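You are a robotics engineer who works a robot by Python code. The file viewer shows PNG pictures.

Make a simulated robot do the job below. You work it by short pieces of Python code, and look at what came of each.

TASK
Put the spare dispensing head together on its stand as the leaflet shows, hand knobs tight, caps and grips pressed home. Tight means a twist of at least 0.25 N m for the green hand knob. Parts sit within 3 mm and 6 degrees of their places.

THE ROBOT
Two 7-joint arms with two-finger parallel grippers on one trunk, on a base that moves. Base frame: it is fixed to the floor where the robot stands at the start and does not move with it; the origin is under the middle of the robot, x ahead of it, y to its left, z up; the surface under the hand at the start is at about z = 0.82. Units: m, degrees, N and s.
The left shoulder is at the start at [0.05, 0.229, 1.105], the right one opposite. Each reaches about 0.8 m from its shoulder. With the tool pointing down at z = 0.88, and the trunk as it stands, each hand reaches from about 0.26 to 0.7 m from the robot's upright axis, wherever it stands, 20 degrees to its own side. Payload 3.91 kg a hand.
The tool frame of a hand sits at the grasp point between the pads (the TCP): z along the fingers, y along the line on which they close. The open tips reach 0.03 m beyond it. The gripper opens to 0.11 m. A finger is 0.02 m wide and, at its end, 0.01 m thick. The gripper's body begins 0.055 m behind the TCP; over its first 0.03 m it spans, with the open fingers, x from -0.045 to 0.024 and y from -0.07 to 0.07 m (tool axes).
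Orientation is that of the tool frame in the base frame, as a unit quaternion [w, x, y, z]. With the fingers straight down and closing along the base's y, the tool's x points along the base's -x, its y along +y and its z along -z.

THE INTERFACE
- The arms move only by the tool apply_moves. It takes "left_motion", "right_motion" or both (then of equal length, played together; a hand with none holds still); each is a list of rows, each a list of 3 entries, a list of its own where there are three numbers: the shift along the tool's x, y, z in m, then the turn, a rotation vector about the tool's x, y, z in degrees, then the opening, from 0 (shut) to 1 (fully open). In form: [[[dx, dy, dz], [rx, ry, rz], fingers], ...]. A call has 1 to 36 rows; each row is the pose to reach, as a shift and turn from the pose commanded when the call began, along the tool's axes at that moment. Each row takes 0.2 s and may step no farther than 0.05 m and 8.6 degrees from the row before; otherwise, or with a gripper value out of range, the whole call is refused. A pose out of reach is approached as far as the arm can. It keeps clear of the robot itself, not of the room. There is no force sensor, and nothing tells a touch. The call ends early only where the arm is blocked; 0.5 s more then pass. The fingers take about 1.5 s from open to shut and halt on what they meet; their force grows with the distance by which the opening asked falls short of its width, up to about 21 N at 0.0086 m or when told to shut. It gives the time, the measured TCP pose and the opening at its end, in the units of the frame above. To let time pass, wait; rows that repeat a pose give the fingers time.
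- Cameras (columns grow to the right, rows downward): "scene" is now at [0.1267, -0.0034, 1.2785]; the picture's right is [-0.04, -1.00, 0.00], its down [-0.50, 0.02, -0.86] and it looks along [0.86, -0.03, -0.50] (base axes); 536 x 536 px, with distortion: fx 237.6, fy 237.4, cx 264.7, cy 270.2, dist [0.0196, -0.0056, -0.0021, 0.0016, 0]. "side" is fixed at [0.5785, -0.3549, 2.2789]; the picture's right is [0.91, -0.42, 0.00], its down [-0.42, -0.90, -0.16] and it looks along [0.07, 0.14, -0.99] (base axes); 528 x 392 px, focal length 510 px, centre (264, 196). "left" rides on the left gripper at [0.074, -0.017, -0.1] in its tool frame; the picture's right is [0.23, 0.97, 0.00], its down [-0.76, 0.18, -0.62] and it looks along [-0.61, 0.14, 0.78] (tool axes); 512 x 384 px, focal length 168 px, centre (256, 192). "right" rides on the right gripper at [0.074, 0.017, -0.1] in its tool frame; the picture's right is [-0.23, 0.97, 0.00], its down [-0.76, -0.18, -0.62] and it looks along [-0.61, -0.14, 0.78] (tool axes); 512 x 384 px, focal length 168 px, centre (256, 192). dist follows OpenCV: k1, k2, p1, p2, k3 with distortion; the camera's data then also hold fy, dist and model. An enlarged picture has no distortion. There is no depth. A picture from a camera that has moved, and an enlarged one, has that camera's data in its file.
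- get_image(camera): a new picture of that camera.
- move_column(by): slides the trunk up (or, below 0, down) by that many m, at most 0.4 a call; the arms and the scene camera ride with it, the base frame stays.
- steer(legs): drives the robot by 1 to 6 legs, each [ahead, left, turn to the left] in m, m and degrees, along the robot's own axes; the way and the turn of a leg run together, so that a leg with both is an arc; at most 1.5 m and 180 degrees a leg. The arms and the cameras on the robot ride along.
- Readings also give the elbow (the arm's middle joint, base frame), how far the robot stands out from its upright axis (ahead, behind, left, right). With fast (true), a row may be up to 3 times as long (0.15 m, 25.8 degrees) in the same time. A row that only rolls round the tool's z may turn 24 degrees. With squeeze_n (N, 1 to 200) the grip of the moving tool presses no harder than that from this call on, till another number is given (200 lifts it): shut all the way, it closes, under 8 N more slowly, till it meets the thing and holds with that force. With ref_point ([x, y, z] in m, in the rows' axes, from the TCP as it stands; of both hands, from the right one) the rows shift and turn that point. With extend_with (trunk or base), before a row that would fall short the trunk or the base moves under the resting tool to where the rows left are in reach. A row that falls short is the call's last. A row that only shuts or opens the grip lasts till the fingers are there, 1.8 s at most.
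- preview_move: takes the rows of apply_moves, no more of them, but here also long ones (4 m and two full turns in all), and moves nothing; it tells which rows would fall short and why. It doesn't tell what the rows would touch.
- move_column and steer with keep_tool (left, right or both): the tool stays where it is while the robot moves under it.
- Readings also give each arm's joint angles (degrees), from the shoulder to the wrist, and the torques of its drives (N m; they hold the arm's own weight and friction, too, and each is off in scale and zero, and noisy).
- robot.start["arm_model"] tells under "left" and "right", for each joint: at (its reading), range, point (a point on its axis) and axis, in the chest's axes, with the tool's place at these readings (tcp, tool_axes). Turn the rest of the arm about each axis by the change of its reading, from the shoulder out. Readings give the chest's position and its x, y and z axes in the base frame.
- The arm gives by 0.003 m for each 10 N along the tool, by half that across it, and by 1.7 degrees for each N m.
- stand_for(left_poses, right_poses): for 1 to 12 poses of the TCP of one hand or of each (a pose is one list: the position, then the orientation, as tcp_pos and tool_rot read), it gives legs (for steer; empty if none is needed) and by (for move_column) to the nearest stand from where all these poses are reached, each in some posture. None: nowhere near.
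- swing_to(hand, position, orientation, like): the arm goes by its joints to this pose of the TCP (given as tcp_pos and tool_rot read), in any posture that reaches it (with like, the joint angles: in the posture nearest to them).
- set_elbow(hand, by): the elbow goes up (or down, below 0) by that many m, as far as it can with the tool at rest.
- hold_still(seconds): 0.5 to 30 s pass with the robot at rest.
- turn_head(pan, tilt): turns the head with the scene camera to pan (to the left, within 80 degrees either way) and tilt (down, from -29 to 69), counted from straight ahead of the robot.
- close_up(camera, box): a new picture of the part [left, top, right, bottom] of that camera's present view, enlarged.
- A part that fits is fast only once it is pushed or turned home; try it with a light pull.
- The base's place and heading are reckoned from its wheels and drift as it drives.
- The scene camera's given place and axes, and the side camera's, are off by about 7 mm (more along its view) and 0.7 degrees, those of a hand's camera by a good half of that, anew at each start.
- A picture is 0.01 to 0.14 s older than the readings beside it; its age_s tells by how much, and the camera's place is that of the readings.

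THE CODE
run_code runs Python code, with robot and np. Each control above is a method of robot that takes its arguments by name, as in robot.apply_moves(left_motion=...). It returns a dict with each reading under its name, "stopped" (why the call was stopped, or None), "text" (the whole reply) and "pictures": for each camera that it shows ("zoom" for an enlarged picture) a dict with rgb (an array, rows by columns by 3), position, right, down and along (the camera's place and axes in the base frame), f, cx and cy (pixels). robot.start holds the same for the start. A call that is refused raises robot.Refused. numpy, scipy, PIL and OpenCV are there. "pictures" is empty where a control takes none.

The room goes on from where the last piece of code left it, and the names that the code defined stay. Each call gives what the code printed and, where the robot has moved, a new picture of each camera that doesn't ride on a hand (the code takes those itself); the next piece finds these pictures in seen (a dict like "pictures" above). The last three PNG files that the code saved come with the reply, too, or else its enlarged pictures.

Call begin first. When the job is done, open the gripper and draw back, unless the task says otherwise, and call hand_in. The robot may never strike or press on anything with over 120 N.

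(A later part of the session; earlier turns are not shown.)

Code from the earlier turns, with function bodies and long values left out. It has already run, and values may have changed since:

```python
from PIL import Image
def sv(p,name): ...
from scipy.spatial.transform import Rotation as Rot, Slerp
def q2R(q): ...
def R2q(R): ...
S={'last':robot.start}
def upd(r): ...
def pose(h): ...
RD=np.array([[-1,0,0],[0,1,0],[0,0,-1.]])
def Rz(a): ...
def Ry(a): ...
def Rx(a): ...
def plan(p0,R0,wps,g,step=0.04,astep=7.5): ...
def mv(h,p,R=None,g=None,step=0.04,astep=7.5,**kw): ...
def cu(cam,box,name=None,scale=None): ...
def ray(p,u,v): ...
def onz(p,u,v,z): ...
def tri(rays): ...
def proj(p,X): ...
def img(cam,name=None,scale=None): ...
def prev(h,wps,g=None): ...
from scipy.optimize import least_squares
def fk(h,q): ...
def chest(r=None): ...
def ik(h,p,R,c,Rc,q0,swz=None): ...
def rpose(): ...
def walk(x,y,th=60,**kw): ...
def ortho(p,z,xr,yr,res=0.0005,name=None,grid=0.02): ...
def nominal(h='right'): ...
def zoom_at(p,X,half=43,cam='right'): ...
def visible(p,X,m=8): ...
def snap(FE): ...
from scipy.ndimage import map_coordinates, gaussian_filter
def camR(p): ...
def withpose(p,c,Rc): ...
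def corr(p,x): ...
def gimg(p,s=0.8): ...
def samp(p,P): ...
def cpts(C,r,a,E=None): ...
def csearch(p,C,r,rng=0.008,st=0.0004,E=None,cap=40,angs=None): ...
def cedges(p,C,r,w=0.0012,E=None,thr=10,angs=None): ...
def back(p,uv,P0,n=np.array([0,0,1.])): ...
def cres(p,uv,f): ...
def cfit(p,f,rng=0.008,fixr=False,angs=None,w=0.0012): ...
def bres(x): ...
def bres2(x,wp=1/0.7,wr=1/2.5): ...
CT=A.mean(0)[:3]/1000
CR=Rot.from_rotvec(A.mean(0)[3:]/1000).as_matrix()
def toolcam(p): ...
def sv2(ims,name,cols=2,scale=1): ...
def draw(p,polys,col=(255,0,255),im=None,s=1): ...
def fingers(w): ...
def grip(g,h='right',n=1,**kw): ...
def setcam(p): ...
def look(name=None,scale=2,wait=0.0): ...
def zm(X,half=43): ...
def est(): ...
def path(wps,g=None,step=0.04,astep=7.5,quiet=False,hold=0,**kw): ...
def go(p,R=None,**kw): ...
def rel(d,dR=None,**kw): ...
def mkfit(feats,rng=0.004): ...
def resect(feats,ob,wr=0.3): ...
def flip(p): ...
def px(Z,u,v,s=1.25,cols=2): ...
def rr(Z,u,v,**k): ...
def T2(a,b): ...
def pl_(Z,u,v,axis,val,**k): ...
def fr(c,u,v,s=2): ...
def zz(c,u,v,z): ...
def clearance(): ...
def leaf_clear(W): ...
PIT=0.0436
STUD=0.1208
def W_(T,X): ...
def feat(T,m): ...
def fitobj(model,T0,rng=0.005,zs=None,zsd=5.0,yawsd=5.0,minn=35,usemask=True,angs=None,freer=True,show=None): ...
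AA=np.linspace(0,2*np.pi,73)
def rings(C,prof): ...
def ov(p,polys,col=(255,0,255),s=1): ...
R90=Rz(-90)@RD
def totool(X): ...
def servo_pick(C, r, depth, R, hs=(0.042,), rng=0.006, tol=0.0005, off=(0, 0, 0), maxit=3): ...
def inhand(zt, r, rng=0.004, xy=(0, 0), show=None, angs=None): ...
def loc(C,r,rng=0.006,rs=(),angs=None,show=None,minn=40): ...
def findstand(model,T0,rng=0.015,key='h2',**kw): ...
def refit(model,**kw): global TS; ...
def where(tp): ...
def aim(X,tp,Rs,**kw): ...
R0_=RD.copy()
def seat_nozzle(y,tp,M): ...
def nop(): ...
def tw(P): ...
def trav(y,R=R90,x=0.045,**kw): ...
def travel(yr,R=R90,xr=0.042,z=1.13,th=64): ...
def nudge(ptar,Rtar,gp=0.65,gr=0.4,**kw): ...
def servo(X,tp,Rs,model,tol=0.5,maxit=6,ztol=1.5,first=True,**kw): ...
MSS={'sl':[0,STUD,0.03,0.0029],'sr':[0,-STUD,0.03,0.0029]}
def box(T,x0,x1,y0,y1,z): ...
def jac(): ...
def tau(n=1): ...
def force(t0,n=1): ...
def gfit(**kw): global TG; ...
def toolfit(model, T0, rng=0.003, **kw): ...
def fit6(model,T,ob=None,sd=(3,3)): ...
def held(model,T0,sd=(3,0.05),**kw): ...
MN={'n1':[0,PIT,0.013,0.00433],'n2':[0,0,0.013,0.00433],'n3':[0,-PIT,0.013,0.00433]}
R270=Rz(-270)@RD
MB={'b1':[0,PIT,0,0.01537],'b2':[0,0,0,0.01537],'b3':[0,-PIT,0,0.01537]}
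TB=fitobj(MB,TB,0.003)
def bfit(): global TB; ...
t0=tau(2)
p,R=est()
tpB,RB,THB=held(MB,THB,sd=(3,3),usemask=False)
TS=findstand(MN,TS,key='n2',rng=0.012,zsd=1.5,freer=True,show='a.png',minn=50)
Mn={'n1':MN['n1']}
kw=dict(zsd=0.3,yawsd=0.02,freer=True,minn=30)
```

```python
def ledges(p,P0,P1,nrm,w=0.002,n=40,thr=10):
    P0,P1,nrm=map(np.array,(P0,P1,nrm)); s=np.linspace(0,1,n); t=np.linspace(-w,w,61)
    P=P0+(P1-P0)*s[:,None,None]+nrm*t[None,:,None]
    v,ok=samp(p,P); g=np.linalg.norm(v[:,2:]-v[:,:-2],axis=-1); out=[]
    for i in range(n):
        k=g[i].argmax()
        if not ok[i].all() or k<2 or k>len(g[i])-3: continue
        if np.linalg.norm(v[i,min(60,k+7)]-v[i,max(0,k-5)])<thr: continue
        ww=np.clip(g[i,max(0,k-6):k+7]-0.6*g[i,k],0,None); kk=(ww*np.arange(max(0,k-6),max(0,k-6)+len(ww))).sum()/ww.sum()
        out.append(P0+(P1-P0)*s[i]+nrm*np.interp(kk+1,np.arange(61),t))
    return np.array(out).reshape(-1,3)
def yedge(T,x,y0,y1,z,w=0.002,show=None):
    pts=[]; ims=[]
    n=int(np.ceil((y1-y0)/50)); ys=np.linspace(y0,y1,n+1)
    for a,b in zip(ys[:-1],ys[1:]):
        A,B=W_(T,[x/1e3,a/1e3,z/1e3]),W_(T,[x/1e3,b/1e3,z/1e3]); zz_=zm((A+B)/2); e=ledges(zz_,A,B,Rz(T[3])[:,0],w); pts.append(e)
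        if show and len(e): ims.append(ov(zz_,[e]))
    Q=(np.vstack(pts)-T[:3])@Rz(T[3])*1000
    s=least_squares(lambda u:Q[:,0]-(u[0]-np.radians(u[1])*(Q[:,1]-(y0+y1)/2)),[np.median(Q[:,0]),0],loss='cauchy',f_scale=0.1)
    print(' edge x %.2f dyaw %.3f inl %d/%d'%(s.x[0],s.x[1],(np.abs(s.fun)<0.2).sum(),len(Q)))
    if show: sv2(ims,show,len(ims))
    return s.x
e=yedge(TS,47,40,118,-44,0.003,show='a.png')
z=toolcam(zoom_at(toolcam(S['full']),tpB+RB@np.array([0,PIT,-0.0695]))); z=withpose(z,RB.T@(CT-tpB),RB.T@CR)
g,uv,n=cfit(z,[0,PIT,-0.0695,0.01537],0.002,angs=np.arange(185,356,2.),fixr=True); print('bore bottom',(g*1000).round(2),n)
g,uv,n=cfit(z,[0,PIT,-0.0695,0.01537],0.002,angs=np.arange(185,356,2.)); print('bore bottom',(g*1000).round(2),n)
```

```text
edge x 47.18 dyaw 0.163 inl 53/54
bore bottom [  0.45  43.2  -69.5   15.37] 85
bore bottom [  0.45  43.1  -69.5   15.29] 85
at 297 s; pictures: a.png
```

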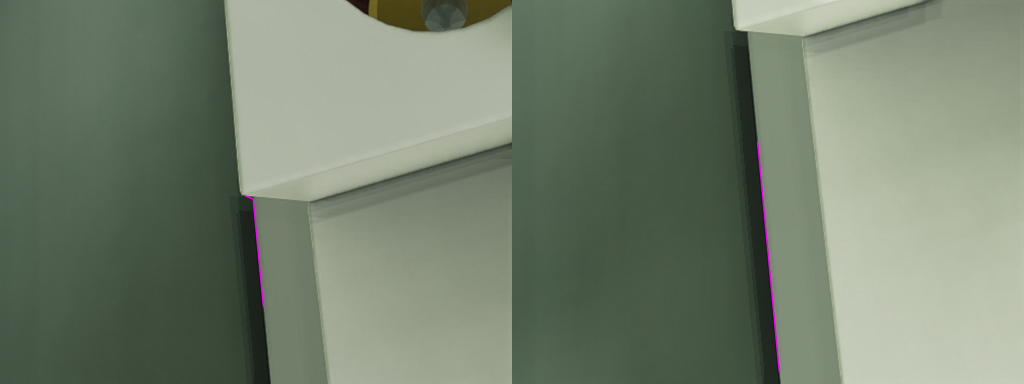

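```python
nop()
TS[3]+=0.14
tpb=tpB+RB@np.array([0.00045,-0.0002,-0.0695]); RB2=RB@Ry(-0.37)
servo([0,0,0.035],tpb,RB2.T,Mn,tol=0.45,**kw)
t0=tau(2)
def lower(tp,Rs,M,dz,X=(0,0),gain=0.5,step=0.002,**kw):
    w=where(tp); rel(Rz(TS[3])@np.array([(X[0]-w[0])*gain/1000,(X[1]-w[1])*gain/1000,-dz]),step=step,quiet=True); refit(M,**kw); f=force(t0)
    ea=np.degrees(Rot.from_matrix(Rz(TS[3]).T@est()[1]@Rs.T).as_rotvec())
    print('  at',where(tp).round(2),ea.round(2),'F',f); return f
for dz in (0.005,0.004,0.005):
    f=lower(tpb,RB2.T,Mn,dz,**kw)
    if f[2]<-6: break
_=held(MB,THB,sd=(3,3),usemask=False)
```

```text
fit [ 818.46 -367.78  876.82    3.3 ] dr 0.14 rms 0.065 [('n1', 77)]
  off [-1.51 -0.08 -1.33] [-0.21  0.06  0.16]
 fit [ 818.47 -366.62  876.82    3.3 ] dr 0.12 rms 0.066 [('n1', 76)]
  off [-0.96 -0.23 -0.81] [-0.23  0.05  0.11]
 fit [ 818.89 -367.28  876.83    3.3 ] dr 0.14 rms 0.030 [('n1', 77)]
  off [-0.    0.86  0.59] [-0.24 -0.01  0.13]
 fit [ 818.56 -368.56  876.83    3.3 ] dr 0.15 rms 0.067 [('n1', 78)]
  off [0.79 0.24 0.07] [-0.22 -0.01  0.21]
 fit [ 818.71 -368.98  876.84    3.3 ] dr 0.13 rms 0.075 [('n1', 83)]
  off [ 0.03 -0.26 -0.22] [0.25 0.22 0.16]
 fit [ 819.35 -368.37  876.84    3.3 ] dr 0.14 rms 0.019 [('n1', 81)]
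  at [-0.75  0.31 30.42] [0.29 0.15 0.16] F [-2.4 -0.5  1.1]
 fit [ 818.26 -367.89  876.84    3.3 ] dr 0.12 rms 0.018 [('n1', 90)]
  at [ 4.400e-01 -2.000e-02  2.561e+01] [0.3  0.22 0.12] F [ 0.5  0.  -1.1]
 fit [ 818.53 -367.93  876.85    3.3 ] dr 0.12 rms 0.016 [('n1', 90)]
  at [2.300e-01 1.000e-02 2.084e+01] [0.36 0.28 0.23] F [ 2.2  0.7 -1.2]
 fit [ 10.69   0.5  -11.03  -0.1 ] dr 0.03 rms 0.061 [('b1', 82), ('b2', 87), ('b3', 44)]
 fit6 [ 10.69   0.52 -10.99] yaw,rx,ry [-0.15  0.06  0.62] rms 0.061
at 303 s; pictures: scene, side, n.png
```

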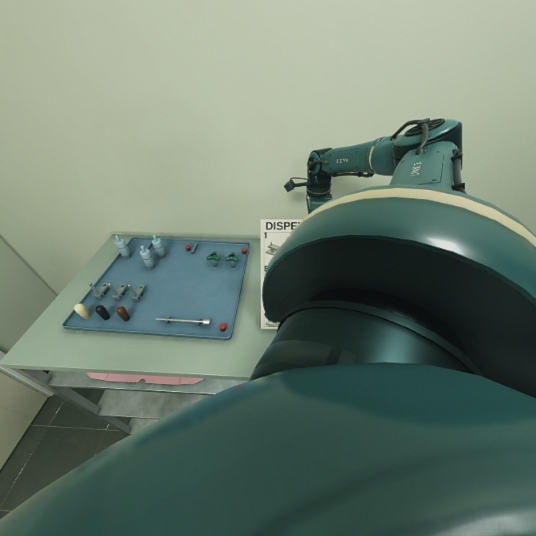

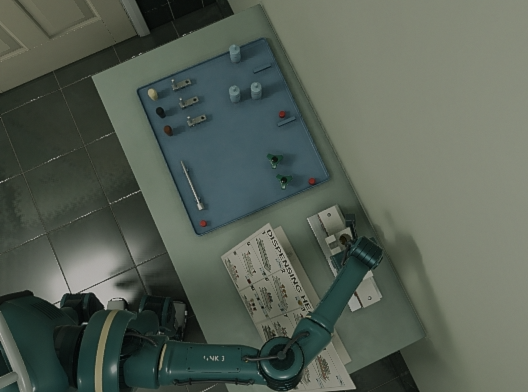

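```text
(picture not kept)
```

```python
nop()
for dz in (0.005,0.005,0.004,0.003,0.0015,0.0015,0.0015):
    f=lower(tpb,RB2.T,Mn,dz,X=(-0.2,-0.1),**kw)
    if f[2]<-7: break
_=held(MB,THB,sd=(3,3),usemask=False)
```

```text
fit [ 817.56 -367.52  876.85    3.3 ] dr 0.11 rms 0.014 [('n1', 90)]
  at [-0.46 -0.76 15.53] [0.35 0.16 0.07] F [ 3.1  0.7 -2.2]
 fit [ 818.86 -366.79  876.85    3.3 ] dr 0.09 rms 0.012 [('n1', 90)]
  at [ 0.71  0.18 10.74] [0.26 0.08 0.13] F [ 2.6  0.7 -1.4]
 fit [ 817.89 -367.18  876.85    3.3 ] dr 0.10 rms 0.016 [('n1', 90)]
  at [-0.48 -0.64  7.32] [0.28 0.2  0.18] F [-0.9 -0.2 -0.3]
 fit [ 818.47 -368.41  876.86    3.3 ] dr 0.13 rms 0.016 [('n1', 90)]
  at [0.08 0.52 4.92] [0.2  0.25 0.03] F [ 1.8 -0.3 -1.5]
 fit [ 817.35 -367.78  876.86    3.3 ] dr 0.07 rms 0.011 [('n1', 90)]
  at [ 0.47 -0.89  1.02] [0.11 0.14 0.17] F [-0.5 -0.9 -0.6]
 fit [ 818.47 -367.08  876.86    3.3 ] dr 0.11 rms 0.012 [('n1', 90)]
  at [ 0.38 -0.56  2.38] [0.21 0.08 0.05] F [-0.9 -0.1 -3.5]
 fit [ 818.43 -367.15  876.86    3.3 ] dr 0.11 rms 0.014 [('n1', 90)]
  at [ 0.4  -0.58  2.37] [ 0.21 -0.02  0.05] F [-4.7  0.1 -5.7]
 fit [ 10.7    0.49 -11.05  -0.11] dr 0.02 rms 0.068 [('b1', 84), ('b2', 87), ('b3', 44)]
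 fit6 [ 10.71   0.51 -11.02] yaw,rx,ry [-0.16  0.    0.62] rms 0.063
at 308 s; pictures: scene, side, n.png
```

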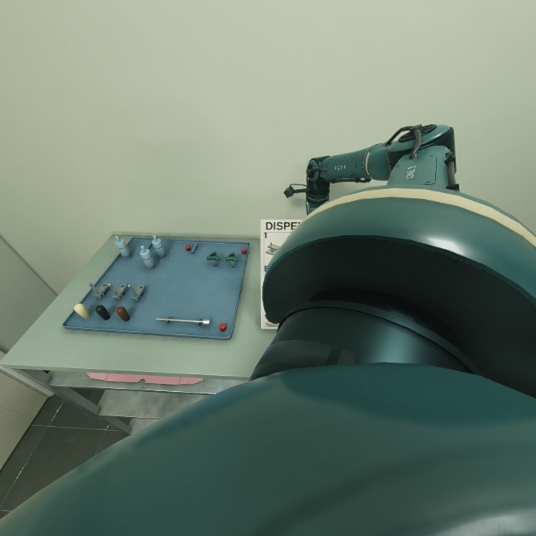

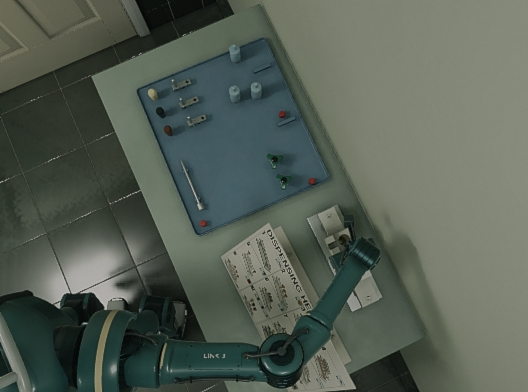

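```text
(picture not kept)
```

```python
grip(0.80); rel([0,0,0.07],quiet=True,step=0.02)
aim([-0.01,0,0.17],[0,0,0],Rz(-45)@RD,g=1.0,quiet=True); aim([0.0,-0.01,0.16],[0,0,0],R0_,quiet=True); look()
TB=fitobj(MB,[*W_(TS,[0,0,0.0725]),TS[3]],0.004)
TS=np.array([*(TB[:3]-[0,0,0.0725]),TB[3]])
T_=fitobj(MSS,TS,0.0015,yawsd=1,zsd=1,usemask=False,show='b.png')
print('body rel. studs',(Rz(T_[3]).T@(TB[:3]-T_[:3])*1000).round(2),TB[3]-T_[3])
z=withpose(cu('right',[130,70,390,265]),*S['cam'])
Image.fromarray(ov(z,[],s=2)).save('a.png')
```

```text
width 0.0876 None
 fit [ 818.95 -367.94  950.16    3.39] dr 0.00 rms 0.043 [('b1', 90), ('b2', 90), ('b3', 90)]
 fit [ 818.2  -367.63  877.81    3.32] dr 0.04 rms 0.061 [('sl', 53), ('sr', 62)]
body rel. studs [ 0.73 -0.36 72.35] 0.06813801290711385
at 314 s; pictures: scene, side, b.png, a.png
```

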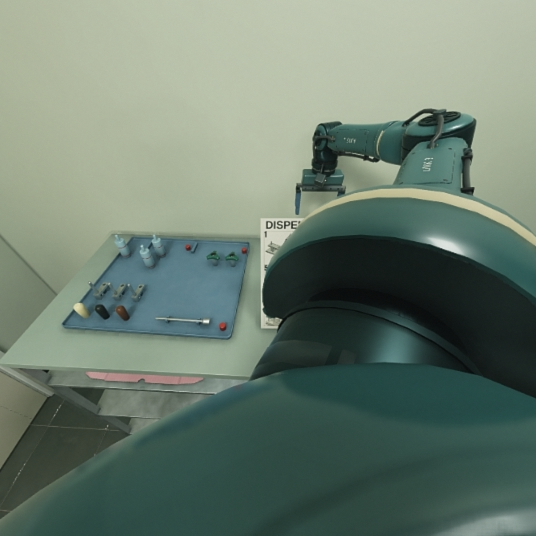

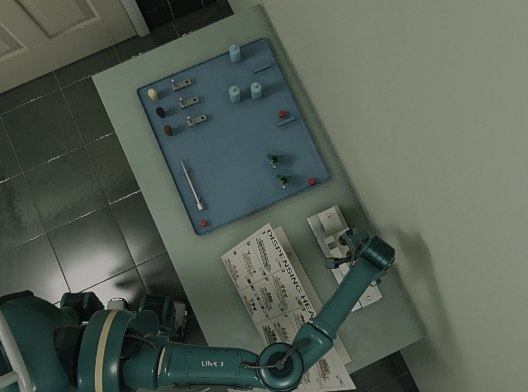

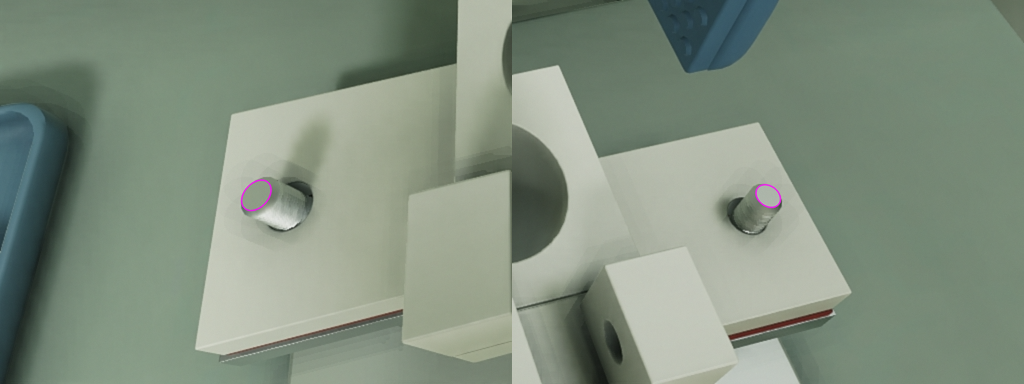

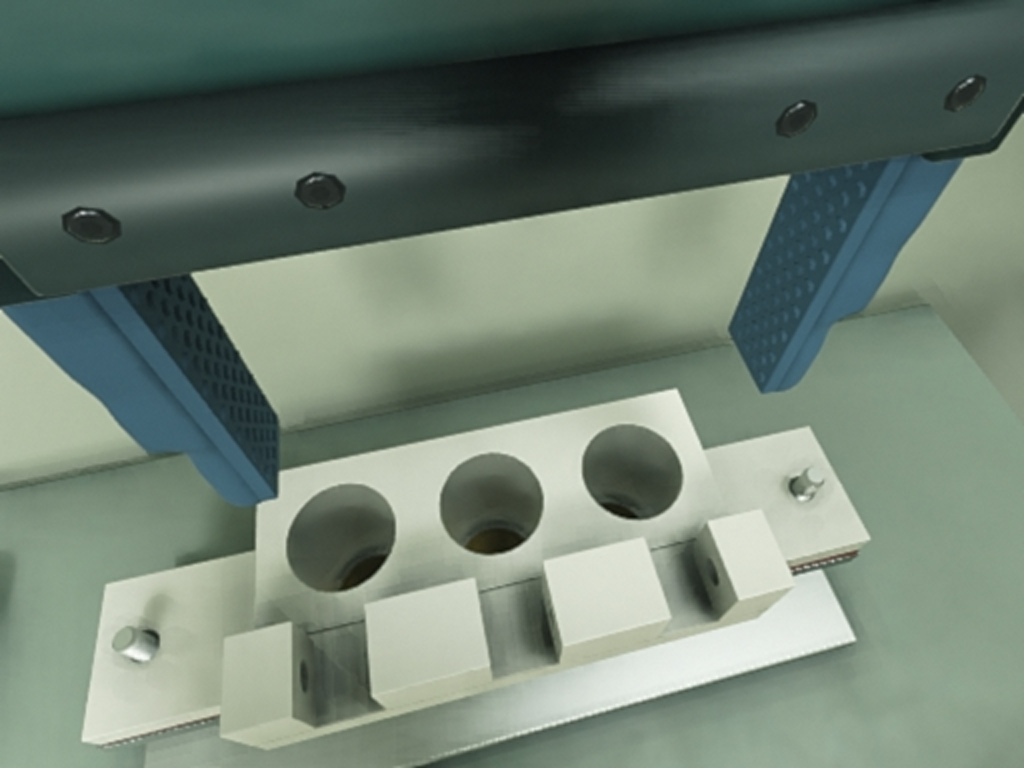

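```python
TS=T_.copy(); OB=np.array([0.00073,-0.00036,0.0724])
ZL0=[zm(W_(TS,OB+np.array(X))) for X in ([-0.035,0.045,0.015],[-0.035,-0.045,0.015])]; TSL0=TS.copy()
trav(-0.02,R0_)
K1=tw([0.7444,-0.0603,0.8765]); K2=tw([0.7438,-0.1251,0.8765])
go(K1+[0.06,-0.017,0.07],R0_,g=1.0,quiet=True); look()
g=loc(K1,0.0088,0.012,show='b.png'); K1=g[:3]
z=zm(K1-[0,0,0.006],60); ZK1=z
ortho(z,0.870,(K1[0]-0.04,K1[0]+0.04),(K1[1]-0.04,K1[1]+0.04),0.0001,'a.png',0.01);
```

```text
robot [0.0323, -0.027, 65.8] stop None
 loc [732.44 -41.15 876.5    8.81] 48
at 320 s; pictures: scene, side, b.png, a.png
```

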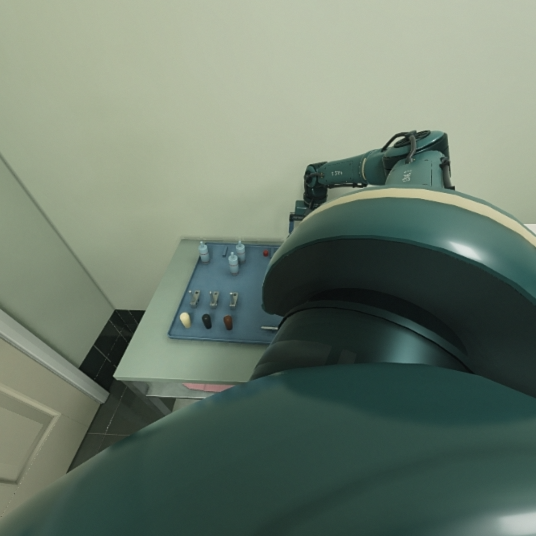

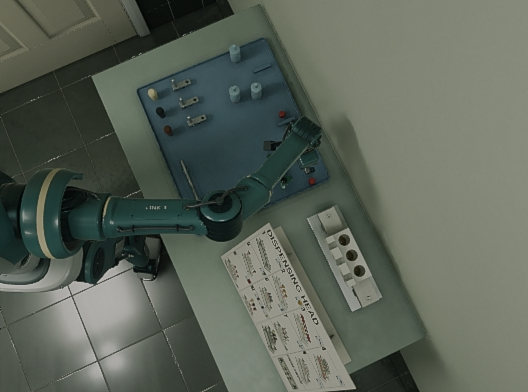

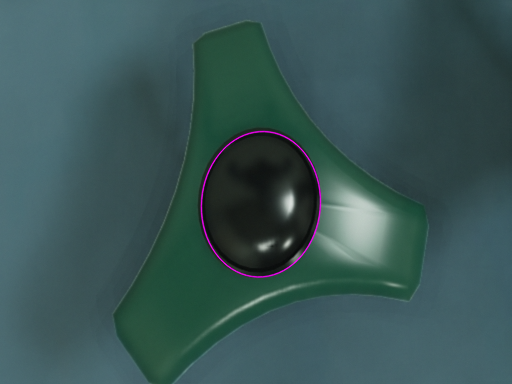

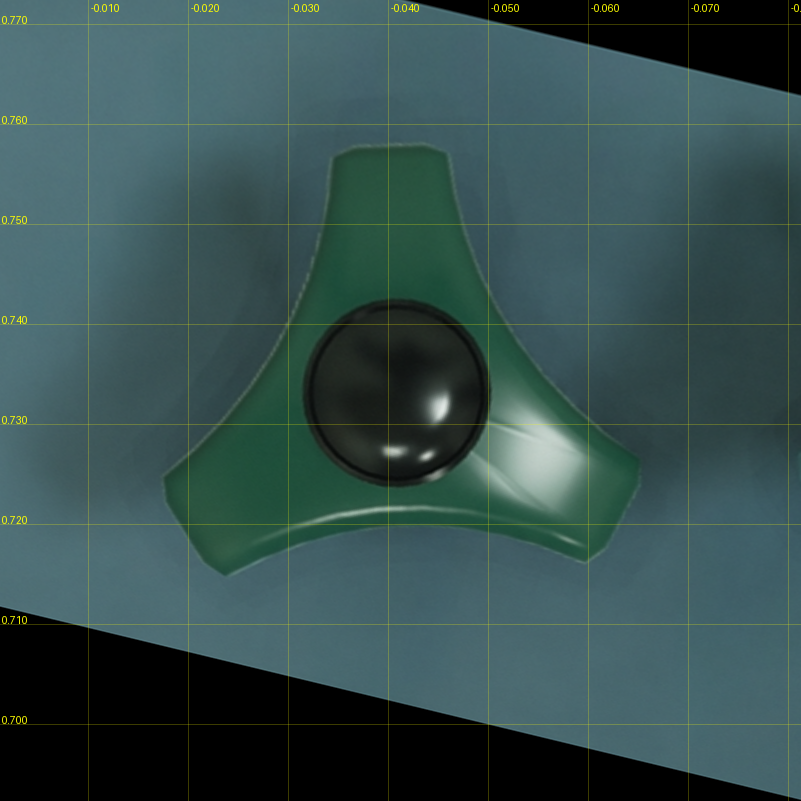

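```python
def chan(p,mode):
    a=np.asarray(p['rgb']).astype(float); q=dict(p); q.pop('_g',None)
    if mode=='green': v=np.clip(a[...,1]-np.maximum(a[...,0],a[...,2]),0,14)*6
    if mode=='red': v=np.clip((a[...,0]-a[...,1])/(a.sum(-1)+30)*600,0,90)
    q['_g']=gaussian_filter(np.repeat(v[...,None],3,-1),(1.0,1.0,0)); return q
def kfit(C,rng=0.005,show=None,z=None):
    z=z or zm(np.array(C)-[0,0,0.003],50); zg=chan(z,'green'); g,uv,n=cfit(zg,[*C,0.00907],rng,w=0.0008)
    if g is None or n<40 or abs(g[3]-0.00907)>0.0006:
        Image.fromarray(flip(z).astype('uint8')).save('fail.png'); raise RuntimeError('knob lost %s %s'%(g,n))
    a=np.radians(np.arange(0,360,1.)); tot=0
    for r_ in (0.018,0.020,0.022):
        v,ok=samp(zg,cpts(g[:3]-[0,0,0.005],np.full(360,r_),a)); tot+=(np.clip(v[:,0]/50,0,1)*np.exp(3j*a)).sum()
    ang=np.degrees(np.angle(tot))/3
    print(' knob',(g*1000).round(2),n,'lobe %.1f'%ang,'q %.0f'%abs(tot))
    if show:
        Image.fromarray(ov(z,[cpts(g[:3],np.full(73,g[3]),AA)]+[[g[:3]-[0,0,.005],g[:3]+Rz(ang+120*i)@[0.0253,0,-0.005]] for i in range(3)])).save(show)
    return g[:3],ang
KOFF=0.005
def pick_knob(K):
    go(K+[0.06,-0.017,0.07],R0_,g=0.6,quiet=True); look(); K,ang=kfit(K,0.012)
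    R=Rz(ang)@R90; off=Rz(ang)@np.array([KOFF,0,0])
    go(K+off+[0,0,0.05],R,g=0.54,quiet=True); look(); K,_=kfit(K)
    go(K+off+[0,0,0.0145],R,quiet=True,step=0.015)
    for i in range(3):
        look(); K,_=kfit(K); e=K+off+[0,0,0.0145]-est()[0]; print('  resid',(e*1000).round(2))
        if np.abs(e).max()<0.0008: break
        nudge(K+off+[0,0,0.0145],R)
    return K
K1,ang=kfit(K1,show='b.png')
K1=pick_knob(K1)
kfit(K1,show='a.png')
```

```text
knob [732.69 -40.99 876.5    8.97] 88 lobe 2.1 q 295
 knob [732.8  -40.93 876.5    8.95] 88 lobe 2.0 q 293
 knob [732.58 -39.72 876.5    8.98] 90 lobe 1.5 q 291
 knob [732.21 -41.36 876.5    9.16] 87 lobe 1.4 q 293
  resid [-0.24 -0.91 -1.65]
 knob [733.91 -41.72 876.5    9.2 ] 89 lobe 1.5 q 294
  resid [-0.39 -1.24 -1.39]
 knob [732.56 -39.88 876.5    9.12] 90 lobe 1.5 q 293
  resid [0.7  0.48 0.94]
 knob [731.82 -40.3  876.5    9.05] 90 lobe 2.0 q 290
at 326 s; pictures: scene, side, b.png, a.png
```

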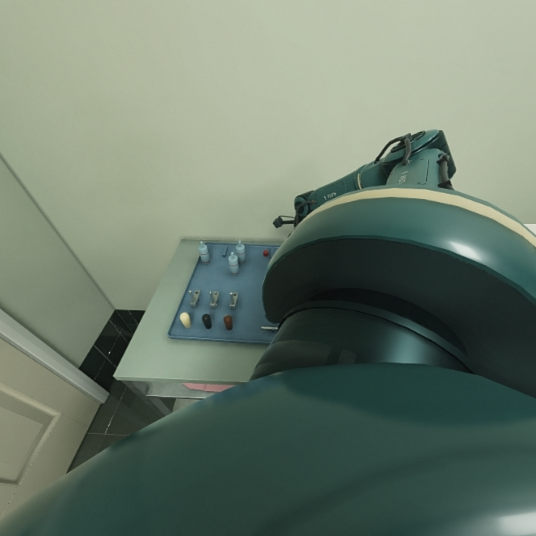

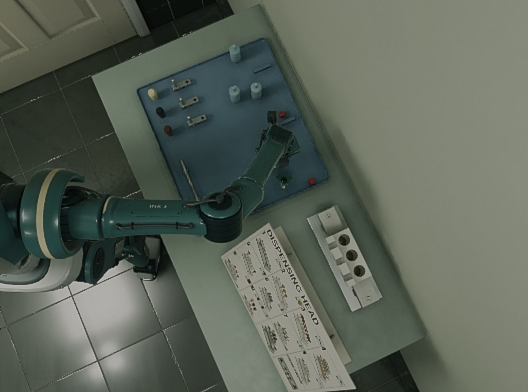

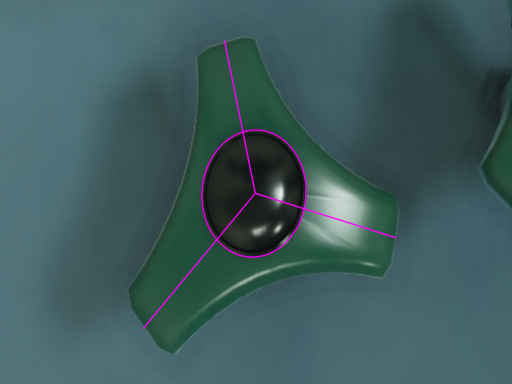

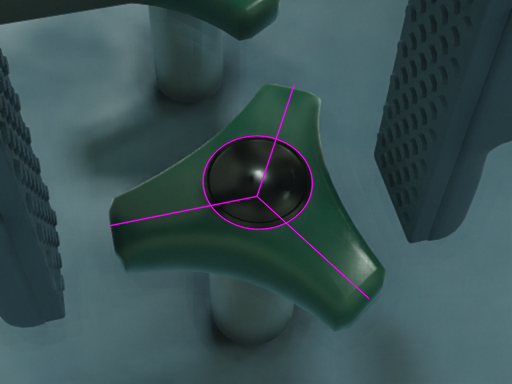

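```python
def vcam(X,half=43):
    # zoom in the virtual world (tool at origin, orientation R90)
    cam=(R90@CT,R90@CR); return withpose(zoom_at(withpose(S['full'],*cam),X,half),*cam)
def knob_inhand(show=None,z0=-0.0145):
    z=vcam([-KOFF,0,z0-0.012],50); C,ang=kfit([-KOFF,0,z0],0.004,z=z)
    if show: Image.fromarray(ov(z,rings(C,[(9.07,0),(8.3,-50)]),s=2)).save(show)
    return C,ang,z
C0,a0,z0_=knob_inhand()
grip(0.0,squeeze_n=200); look(); C1,a1,z1_=knob_inhand()
rel([0,0,0.04],step=0.01); look(); C2,a2,z2_=knob_inhand('a.png')
```

```text
knob [ -5.14  -0.47 -14.5    9.1 ] 89 lobe -0.2 q 293
width 0.041 None
 knob [ -4.9   -0.56 -14.5    9.11] 88 lobe -1.2 q 274
-> [737.4 -40.1 930.7] err [0.1 0.8 2. ] ang [-0.1 -0.   0.1] w 0.041 elb z 1.2778
 knob [ -4.91  -0.57 -14.5    9.13] 87 lobe 4.7 q 278
at 328 s; pictures: scene, side, a.png
```

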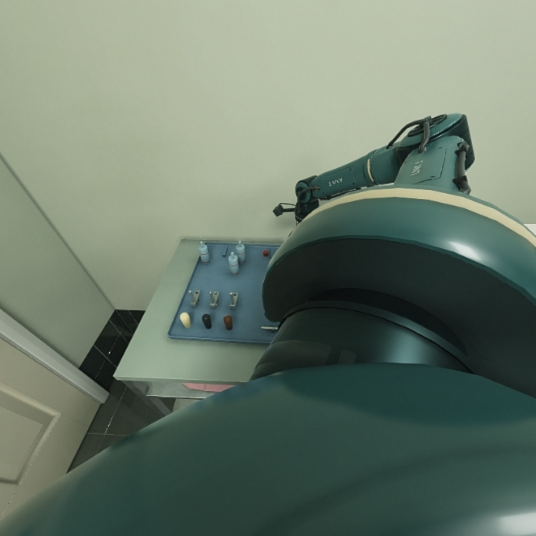

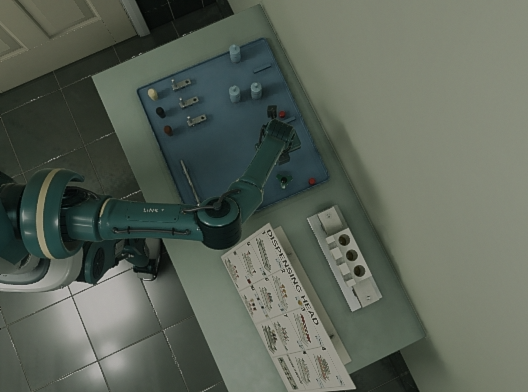

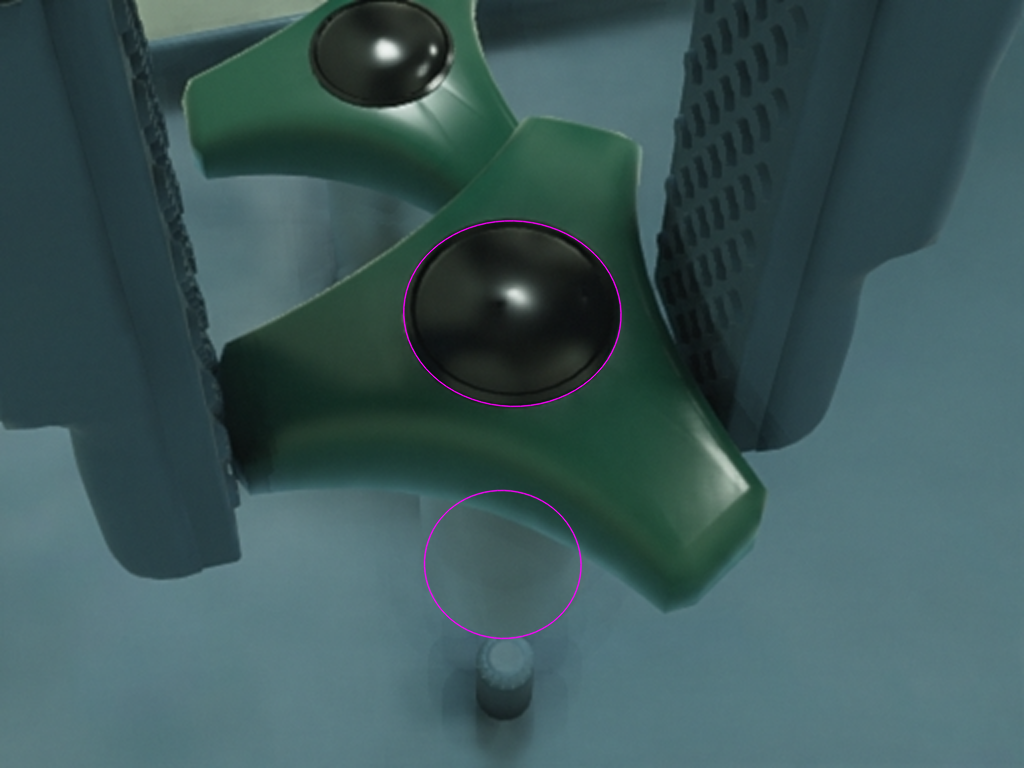

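```python
rel([0,0,0.06],quiet=True)
trav(-0.23,R0_)
MBS={k:[OB[0],OB[1]+m[1],OB[2],0.01537] for k,m in MB.items()}
aim([0.0,0.085,0.19],[0,0,0],Rz(10)@RD); look()
TS=findstand(MBS,TS,key='b1',rng=0.015,zsd=2); 
tpK=R90.T@C2; tpKb=tpK+[0,0,0.050]
aim([0,STUD,0.075],tpKb,Rz(10)@RD); refit(MBS,yawsd=0.1); look('b.png',1)
g=loc(W_(TS,[0,STUD,0.03]),0.0029,0.002,minn=30); print(Rz(TS[3]).T@(g[:3]-TS[:3])*1000)
C2,a2,z2_=knob_inhand('a.png'); print(S['last']['right_joint angles'])
```

```text
robot [0.0356, -0.2417, 65.9] stop None
-> [ 813.3 -282.8 1067.8] err [-2.  -3.8 -0.8] ang [ 0.3 -0.3 -0.1] w 0.041 elb z 1.2851
 fit [ 816.86 -365.06  876.98    3.53] dr -0.00 rms 0.040 [('b1', 90), ('b2', 90), ('b3', 90)]
-> [ 807.7 -239.9 1016.5] err [-0.1 -1.  -0.2] ang [0.1 0.2 0.1] w 0.041 elb z 1.2551
 fit [ 816.5  -365.91  877.18    3.41] dr 0.00 rms 0.043 [('b1', 90), ('b2', 90), ('b3', 90)]
 loc [ 809.79 -245.35  907.18    3.1 ] 76
[  0.47802225 120.74939046  30.        ]
 knob [ -4.93  -0.59 -14.5    9.03] 90 lobe -4.0 q 104
[48.1, 89.0, -59.0, 59.4, -84.7, 80.4, -158.2]
at 337 s; pictures: scene, side, b.png, a.png
```

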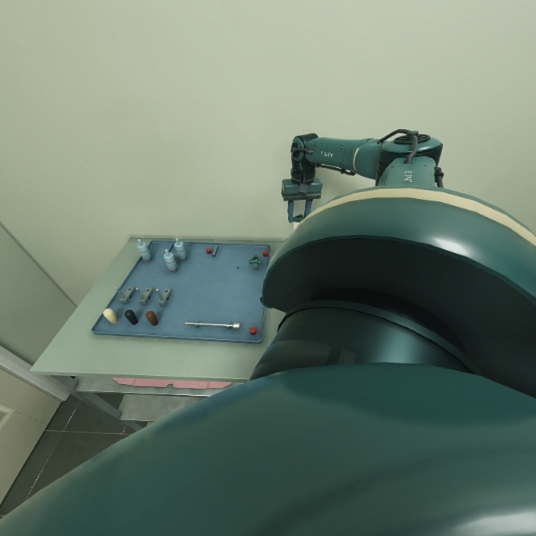

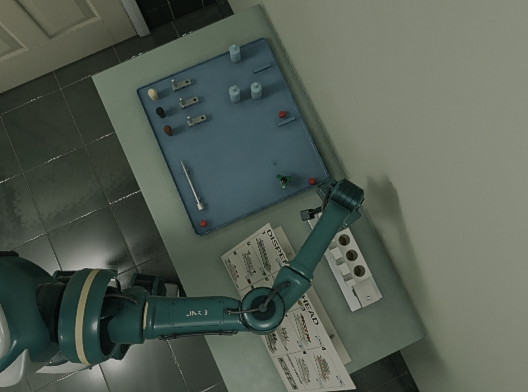

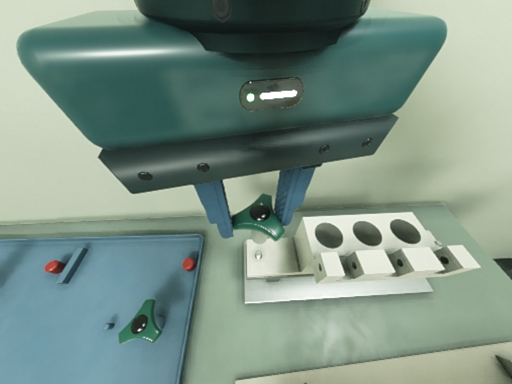

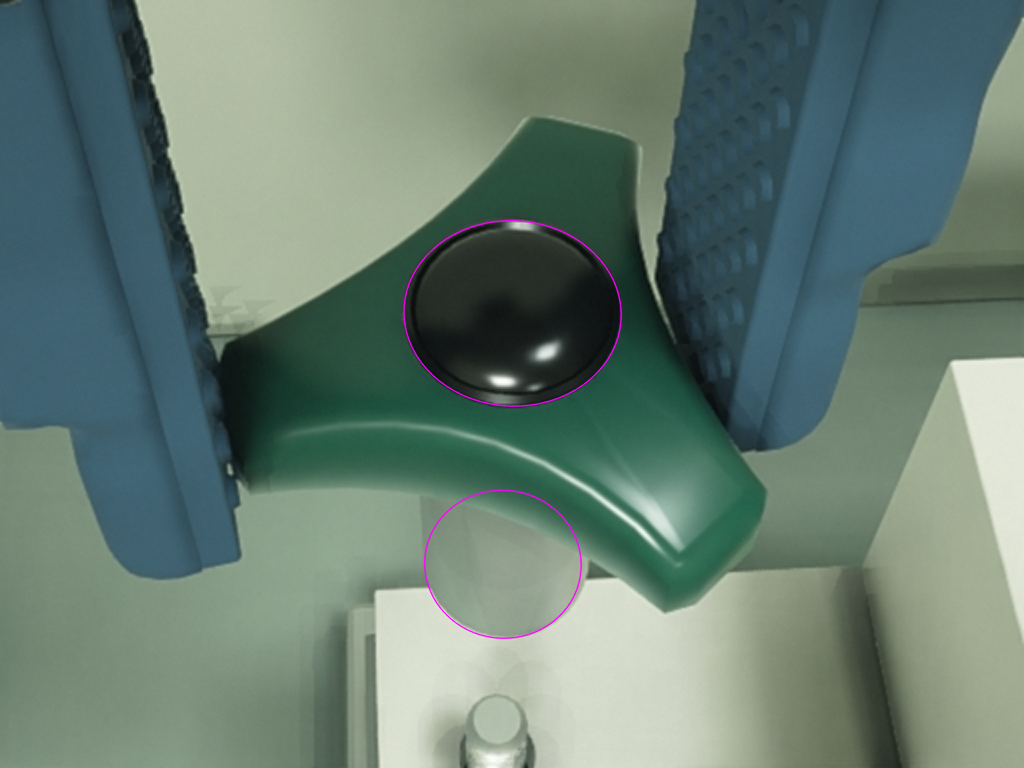

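```python
nop()
XL=np.array([0.00035,STUD-0.00005]); RK=Rz(10)@RD; kwb=dict(yawsd=0.05,zsd=1.5)
servo([*XL,0.034],tpKb,RK,MBS,tol=0.4,**kwb)
t0=tau(2)
for dz in (0.003,0.002,0.002,0.002,0.002,0.002,0.002,0.002,0.002,0.002):
    f=lower(tpKb,RK,MBS,dz,X=XL*1000,gain=0.4,**kwb)
    if f[2]<-4.5: break
C3,a3,z3=knob_inhand('a.png')
```

```text
fit [ 816.4  -365.5   876.28    3.38] dr 0.00 rms 0.066 [('b1', 90), ('b2', 90), ('b3', 90)]
  off [1.2  0.71 0.18] [-0.28 -0.1  -0.2 ]
 fit [ 816.59 -364.6   877.11    3.38] dr 0.00 rms 0.054 [('b1', 90), ('b2', 90), ('b3', 90)]
  off [-0.14  0.67 -0.39] [-0.26 -0.29 -0.18]
 fit [ 815.22 -364.62  877.9     3.43] dr -0.00 rms 0.048 [('b1', 90), ('b2', 90), ('b3', 90)]
  off [-0.09  0.89  0.02] [-0.06  0.14  0.12]
 fit [ 815.61 -365.94  876.47    3.41] dr 0.00 rms 0.054 [('b1', 90), ('b2', 90), ('b3', 90)]
  off [-0.27  0.32  0.77] [-0.02  0.11  0.13]
 fit [ 815.55 -364.7   876.66    3.46] dr -0.00 rms 0.061 [('b1', 90), ('b2', 90), ('b3', 89)]
  at [  1.34 120.26  31.76] [-0.    0.27  0.14] F [ 1.3 -0.2 -1.9]
 fit [ 815.48 -364.67  876.42    3.48] dr -0.00 rms 0.052 [('b1', 90), ('b2', 90), ('b3', 90)]
  at [  0.44 121.26  30.27] [-0.04  0.15  0.1 ] F [ 2.9  0.2 -2.6]
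 fit [ 815.54 -364.95  876.49    3.47] dr -0.00 rms 0.062 [('b1', 90), ('b2', 90), ('b3', 90)]
  at [ -0.39 120.53  28.1 ] [0.08 0.14 0.11] F [ 1.7 -0.6 -2.5]
 fit [ 815.75 -365.11  875.93    3.38] dr -0.00 rms 0.066 [('b1', 90), ('b2', 90), ('b3', 90)]
  at [  0.41 120.88  25.94] [0.06 0.23 0.13] F [-1.1 -1.2 -0.3]
 fit [ 815.12 -365.54  875.09    3.41] dr -0.01 rms 0.077 [('b1', 88), ('b2', 90), ('b3', 90)]
  at [  0.34 120.85  24.17] [0.   0.32 0.11] F [ 1.3 -0.7 -2.1]
 fit [ 815.35 -364.09  876.99    3.44] dr -0.01 rms 0.067 [('b1', 85), ('b2', 86), ('b3', 85)]
  at [  0.78 120.72  22.07] [-0.06  0.17  0.08] F [ 4.1 -0.3 -3.7]
 fit [ 815.8  -365.69  875.41    3.42] dr -0.00 rms 0.074 [('b1', 82), ('b2', 83), ('b3', 83)]
  at [ -0.14 121.07  20.56] [0.02 0.08 0.14] F [-2.1 -1.9 -0.2]
 fit [ 816.5  -364.73  877.11    3.43] dr -0.01 rms 0.061 [('b1', 81), ('b2', 81), ('b3', 81)]
  at [  0.18 120.69  18.82] [0.   0.11 0.03] F [ 4.5  0.3 -4. ]
 fit [ 816.51 -364.76  877.12    3.42] dr -0.01 rms 0.063 [('b1', 81), ('b2', 81), ('b3', 81)]
  at [  0.15 120.71  18.86] [-0.    0.08  0.03] F [ 1.7 -1.  -7.6]
 knob [ -4.95  -0.52 -14.5    9.06] 89 lobe -3.6 q 102
at 346 s; pictures: scene, side, n.png, a.png
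```

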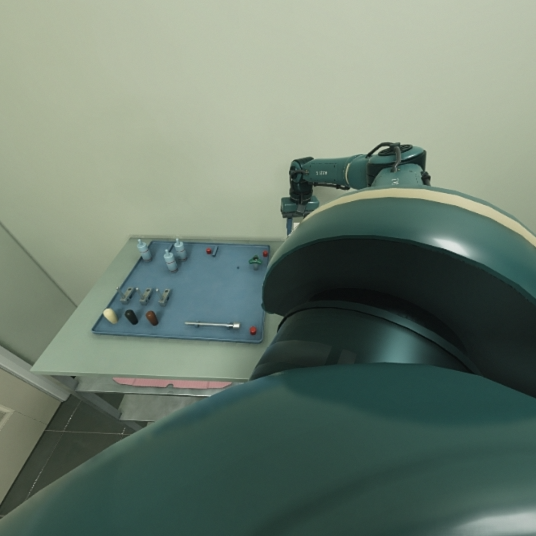

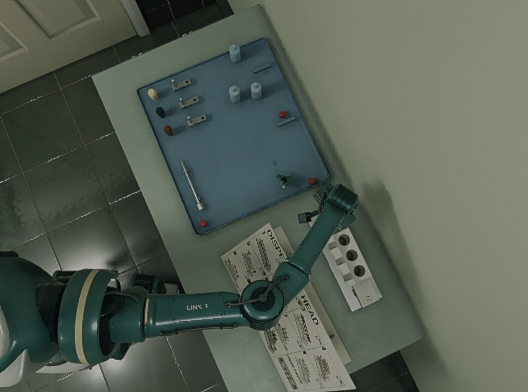

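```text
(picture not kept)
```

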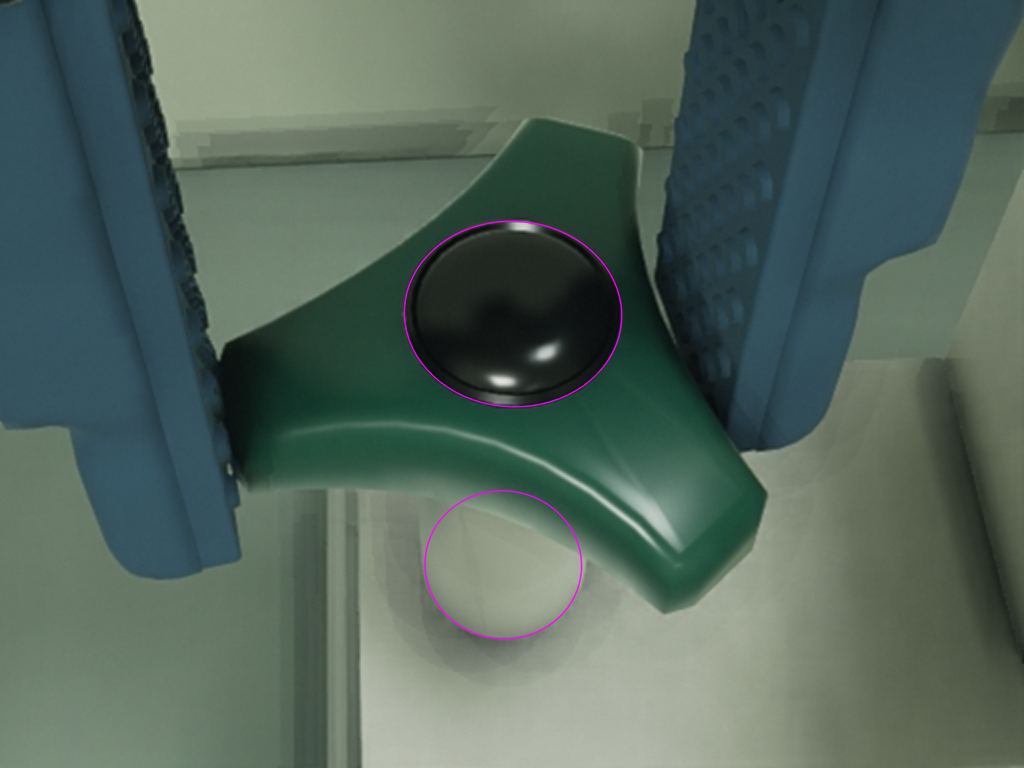

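```python
nop()
def turn(deg,tp,dz=0.0,astep=7.5,g=None):
    p,R=est(); A=p+R@np.array(tp); n=int(np.ceil(abs(deg)/astep)); wps=[]
    for i in range(1,n+1):
        Ri=Rz(deg*i/n)@R; wps.append((A+[0,0,dz*i/n]-Ri@np.array(tp),Ri))
    return path(wps,quiet=True,astep=8.5,g=g)
def yawnow(): R=est()[1]@RD.T; return np.degrees(np.arctan2(R[1,0],R[0,0]))-TS[3]
def t7(n=1): return tau(n)[6]
print('t7',t7(3))
for i in range(8):
    turn(-15,tpK,-0.0001); r=S['last']
    print('yaw %.1f'%yawnow(),'t7 %.2f'%t7(2),'lag',S['ea'].round(1),'err',S['err'].round(1),'w',r['right_gripper_width'],'F',force(t0))
    if abs(t7()-t0[6])>0.35: break
look('a.png',1); C3,a3,z3=knob_inhand()
```

```text
t7 0.07666666666666667
yaw -5.0 t7 0.10 lag [ 0.1 -0.1  0.2] err [-1.6 -0.4 -0.2] w 0.041 F [-1.6 -1.7 -4.9]
yaw -20.0 t7 0.10 lag [0.1 0.  0.1] err [-0.7  0.3 -0.9] w 0.041 F [ 3.  -0.3 -6.5]
yaw -35.0 t7 0.11 lag [-0.   0.1 -0. ] err [-1.8  0.3 -0.5] w 0.041 F [ 0.9 -0.1 -4.2]
yaw -50.0 t7 0.11 lag [ 0.  -0.1 -0. ] err [-1.5 -0.1 -0.3] w 0.041 F [-1.9 -1.6 -4.9]
yaw -65.0 t7 0.11 lag [0.1 0.  0.1] err [-0.7 -0.1 -1.5] w 0.041 F [ 0.2 -1.6 -4.3]
yaw -80.0 t7 0.11 lag [ 0.  -0.1  0.4] err [-1.3  0.2 -0.8] w 0.041 F [-0.4 -2.9 -5.5]
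yaw -95.0 t7 0.11 lag [ 0.  -0.1  0.3] err [-0.4  0.  -0.2] w 0.041 F [-2.  -3.3 -4.2]
yaw -110.0 t7 0.10 lag [ 0.1 -0.1  0.1] err [-0.8  0.2 -1. ] w 0.041 F [ 2.  -2.2 -5.1]
 knob [ -4.96  -0.47 -14.5    9.15] 86 lobe -6.3 q 97
at 357 s; pictures: scene, side, n.png, a.png
```

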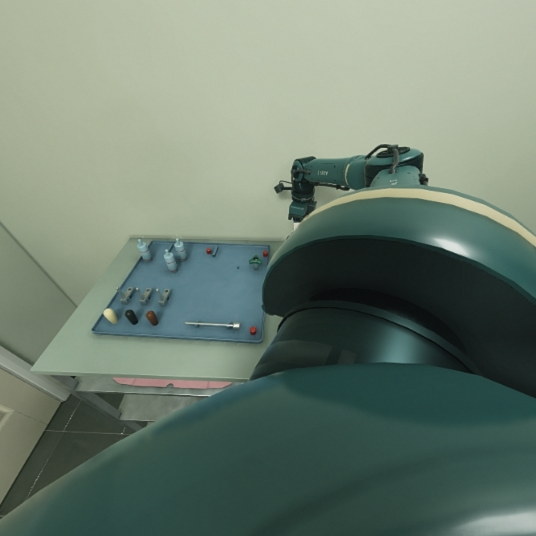

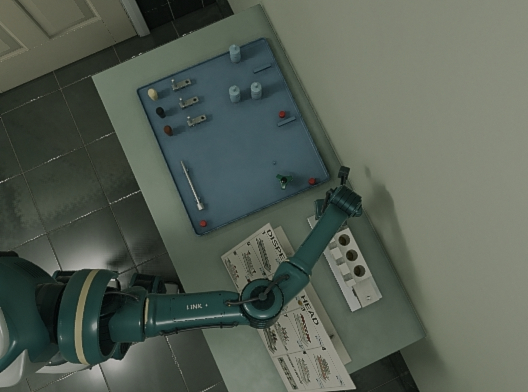

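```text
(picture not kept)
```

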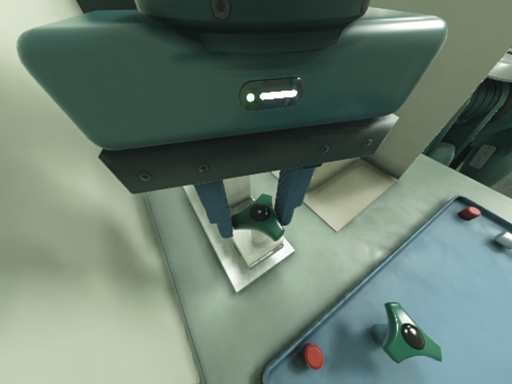

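```python
def axis_z(C,XY):
    o=S['cam'][0]; d=np.array(C)-o; P=W_(TS,[*XY,0]); x,e=tri([(o,d/np.linalg.norm(d)),(P,np.array([0,0,1.]))]); return (x[2]-TS[2])*1000,e[0]*2
def regrip(XY,zc,show=None,model=None):
    model=model or MBS
    grip(0.54); rel([0,0,0.024],quiet=True,step=0.02)
    p,R=est(); A=p+R@tpK; Rn=Rz(TS[3])@RK; rot=10-yawnow()
    turn(rot,tpK,astep=8); refit(model,**kwb)
    C,ang=kfit(W_(TS,[*XY,zc]),0.004,show=show); zc_,e=axis_z(C,XY); print('cap z %.2f (miss %.2f) lobe rel. %.1f'%(zc_,e,(ang-TS[3]-100+60)%120-60))
    zc=zc_/1000
    aim([*XY,zc],tpK,RK,quiet=True,step=0.012)
    servo([*XY,zc],tpK,RK,model,tol=0.6,ztol=1.0,maxit=3,first=False,**kwb)
    t=tau(2); grip(0.0,squeeze_n=200); look()
    return zc,t
zc,t0=regrip(XL,0.068,'a.png')
C3,a3,z3=knob_inhand(); print(force(t0),t7(2))
```

```text
width 0.0601 None
 fit [ 815.62 -365.86  875.8     3.43] dr -0.00 rms 0.051 [('b1', 90), ('b2', 90), ('b3', 90)]
 knob [ 808.76 -245.41  943.8     8.99] 89 lobe -43.9 q 2
cap z 68.04 (miss 0.10) lobe rel. -27.3
 fit [ 815.78 -365.82  876.69    3.42] dr -0.00 rms 0.073 [('b1', 82), ('b2', 83), ('b3', 83)]
  off [ 0.57 -0.15  0.55] [0.22 0.13 0.21]
width 0.041 None
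 knob [ -4.93   0.48 -14.5    9.02] 90 lobe -2.6 q 104
[ 0.2  0.1 -0.3] 0.08
at 366 s; pictures: scene, side, a.png
```

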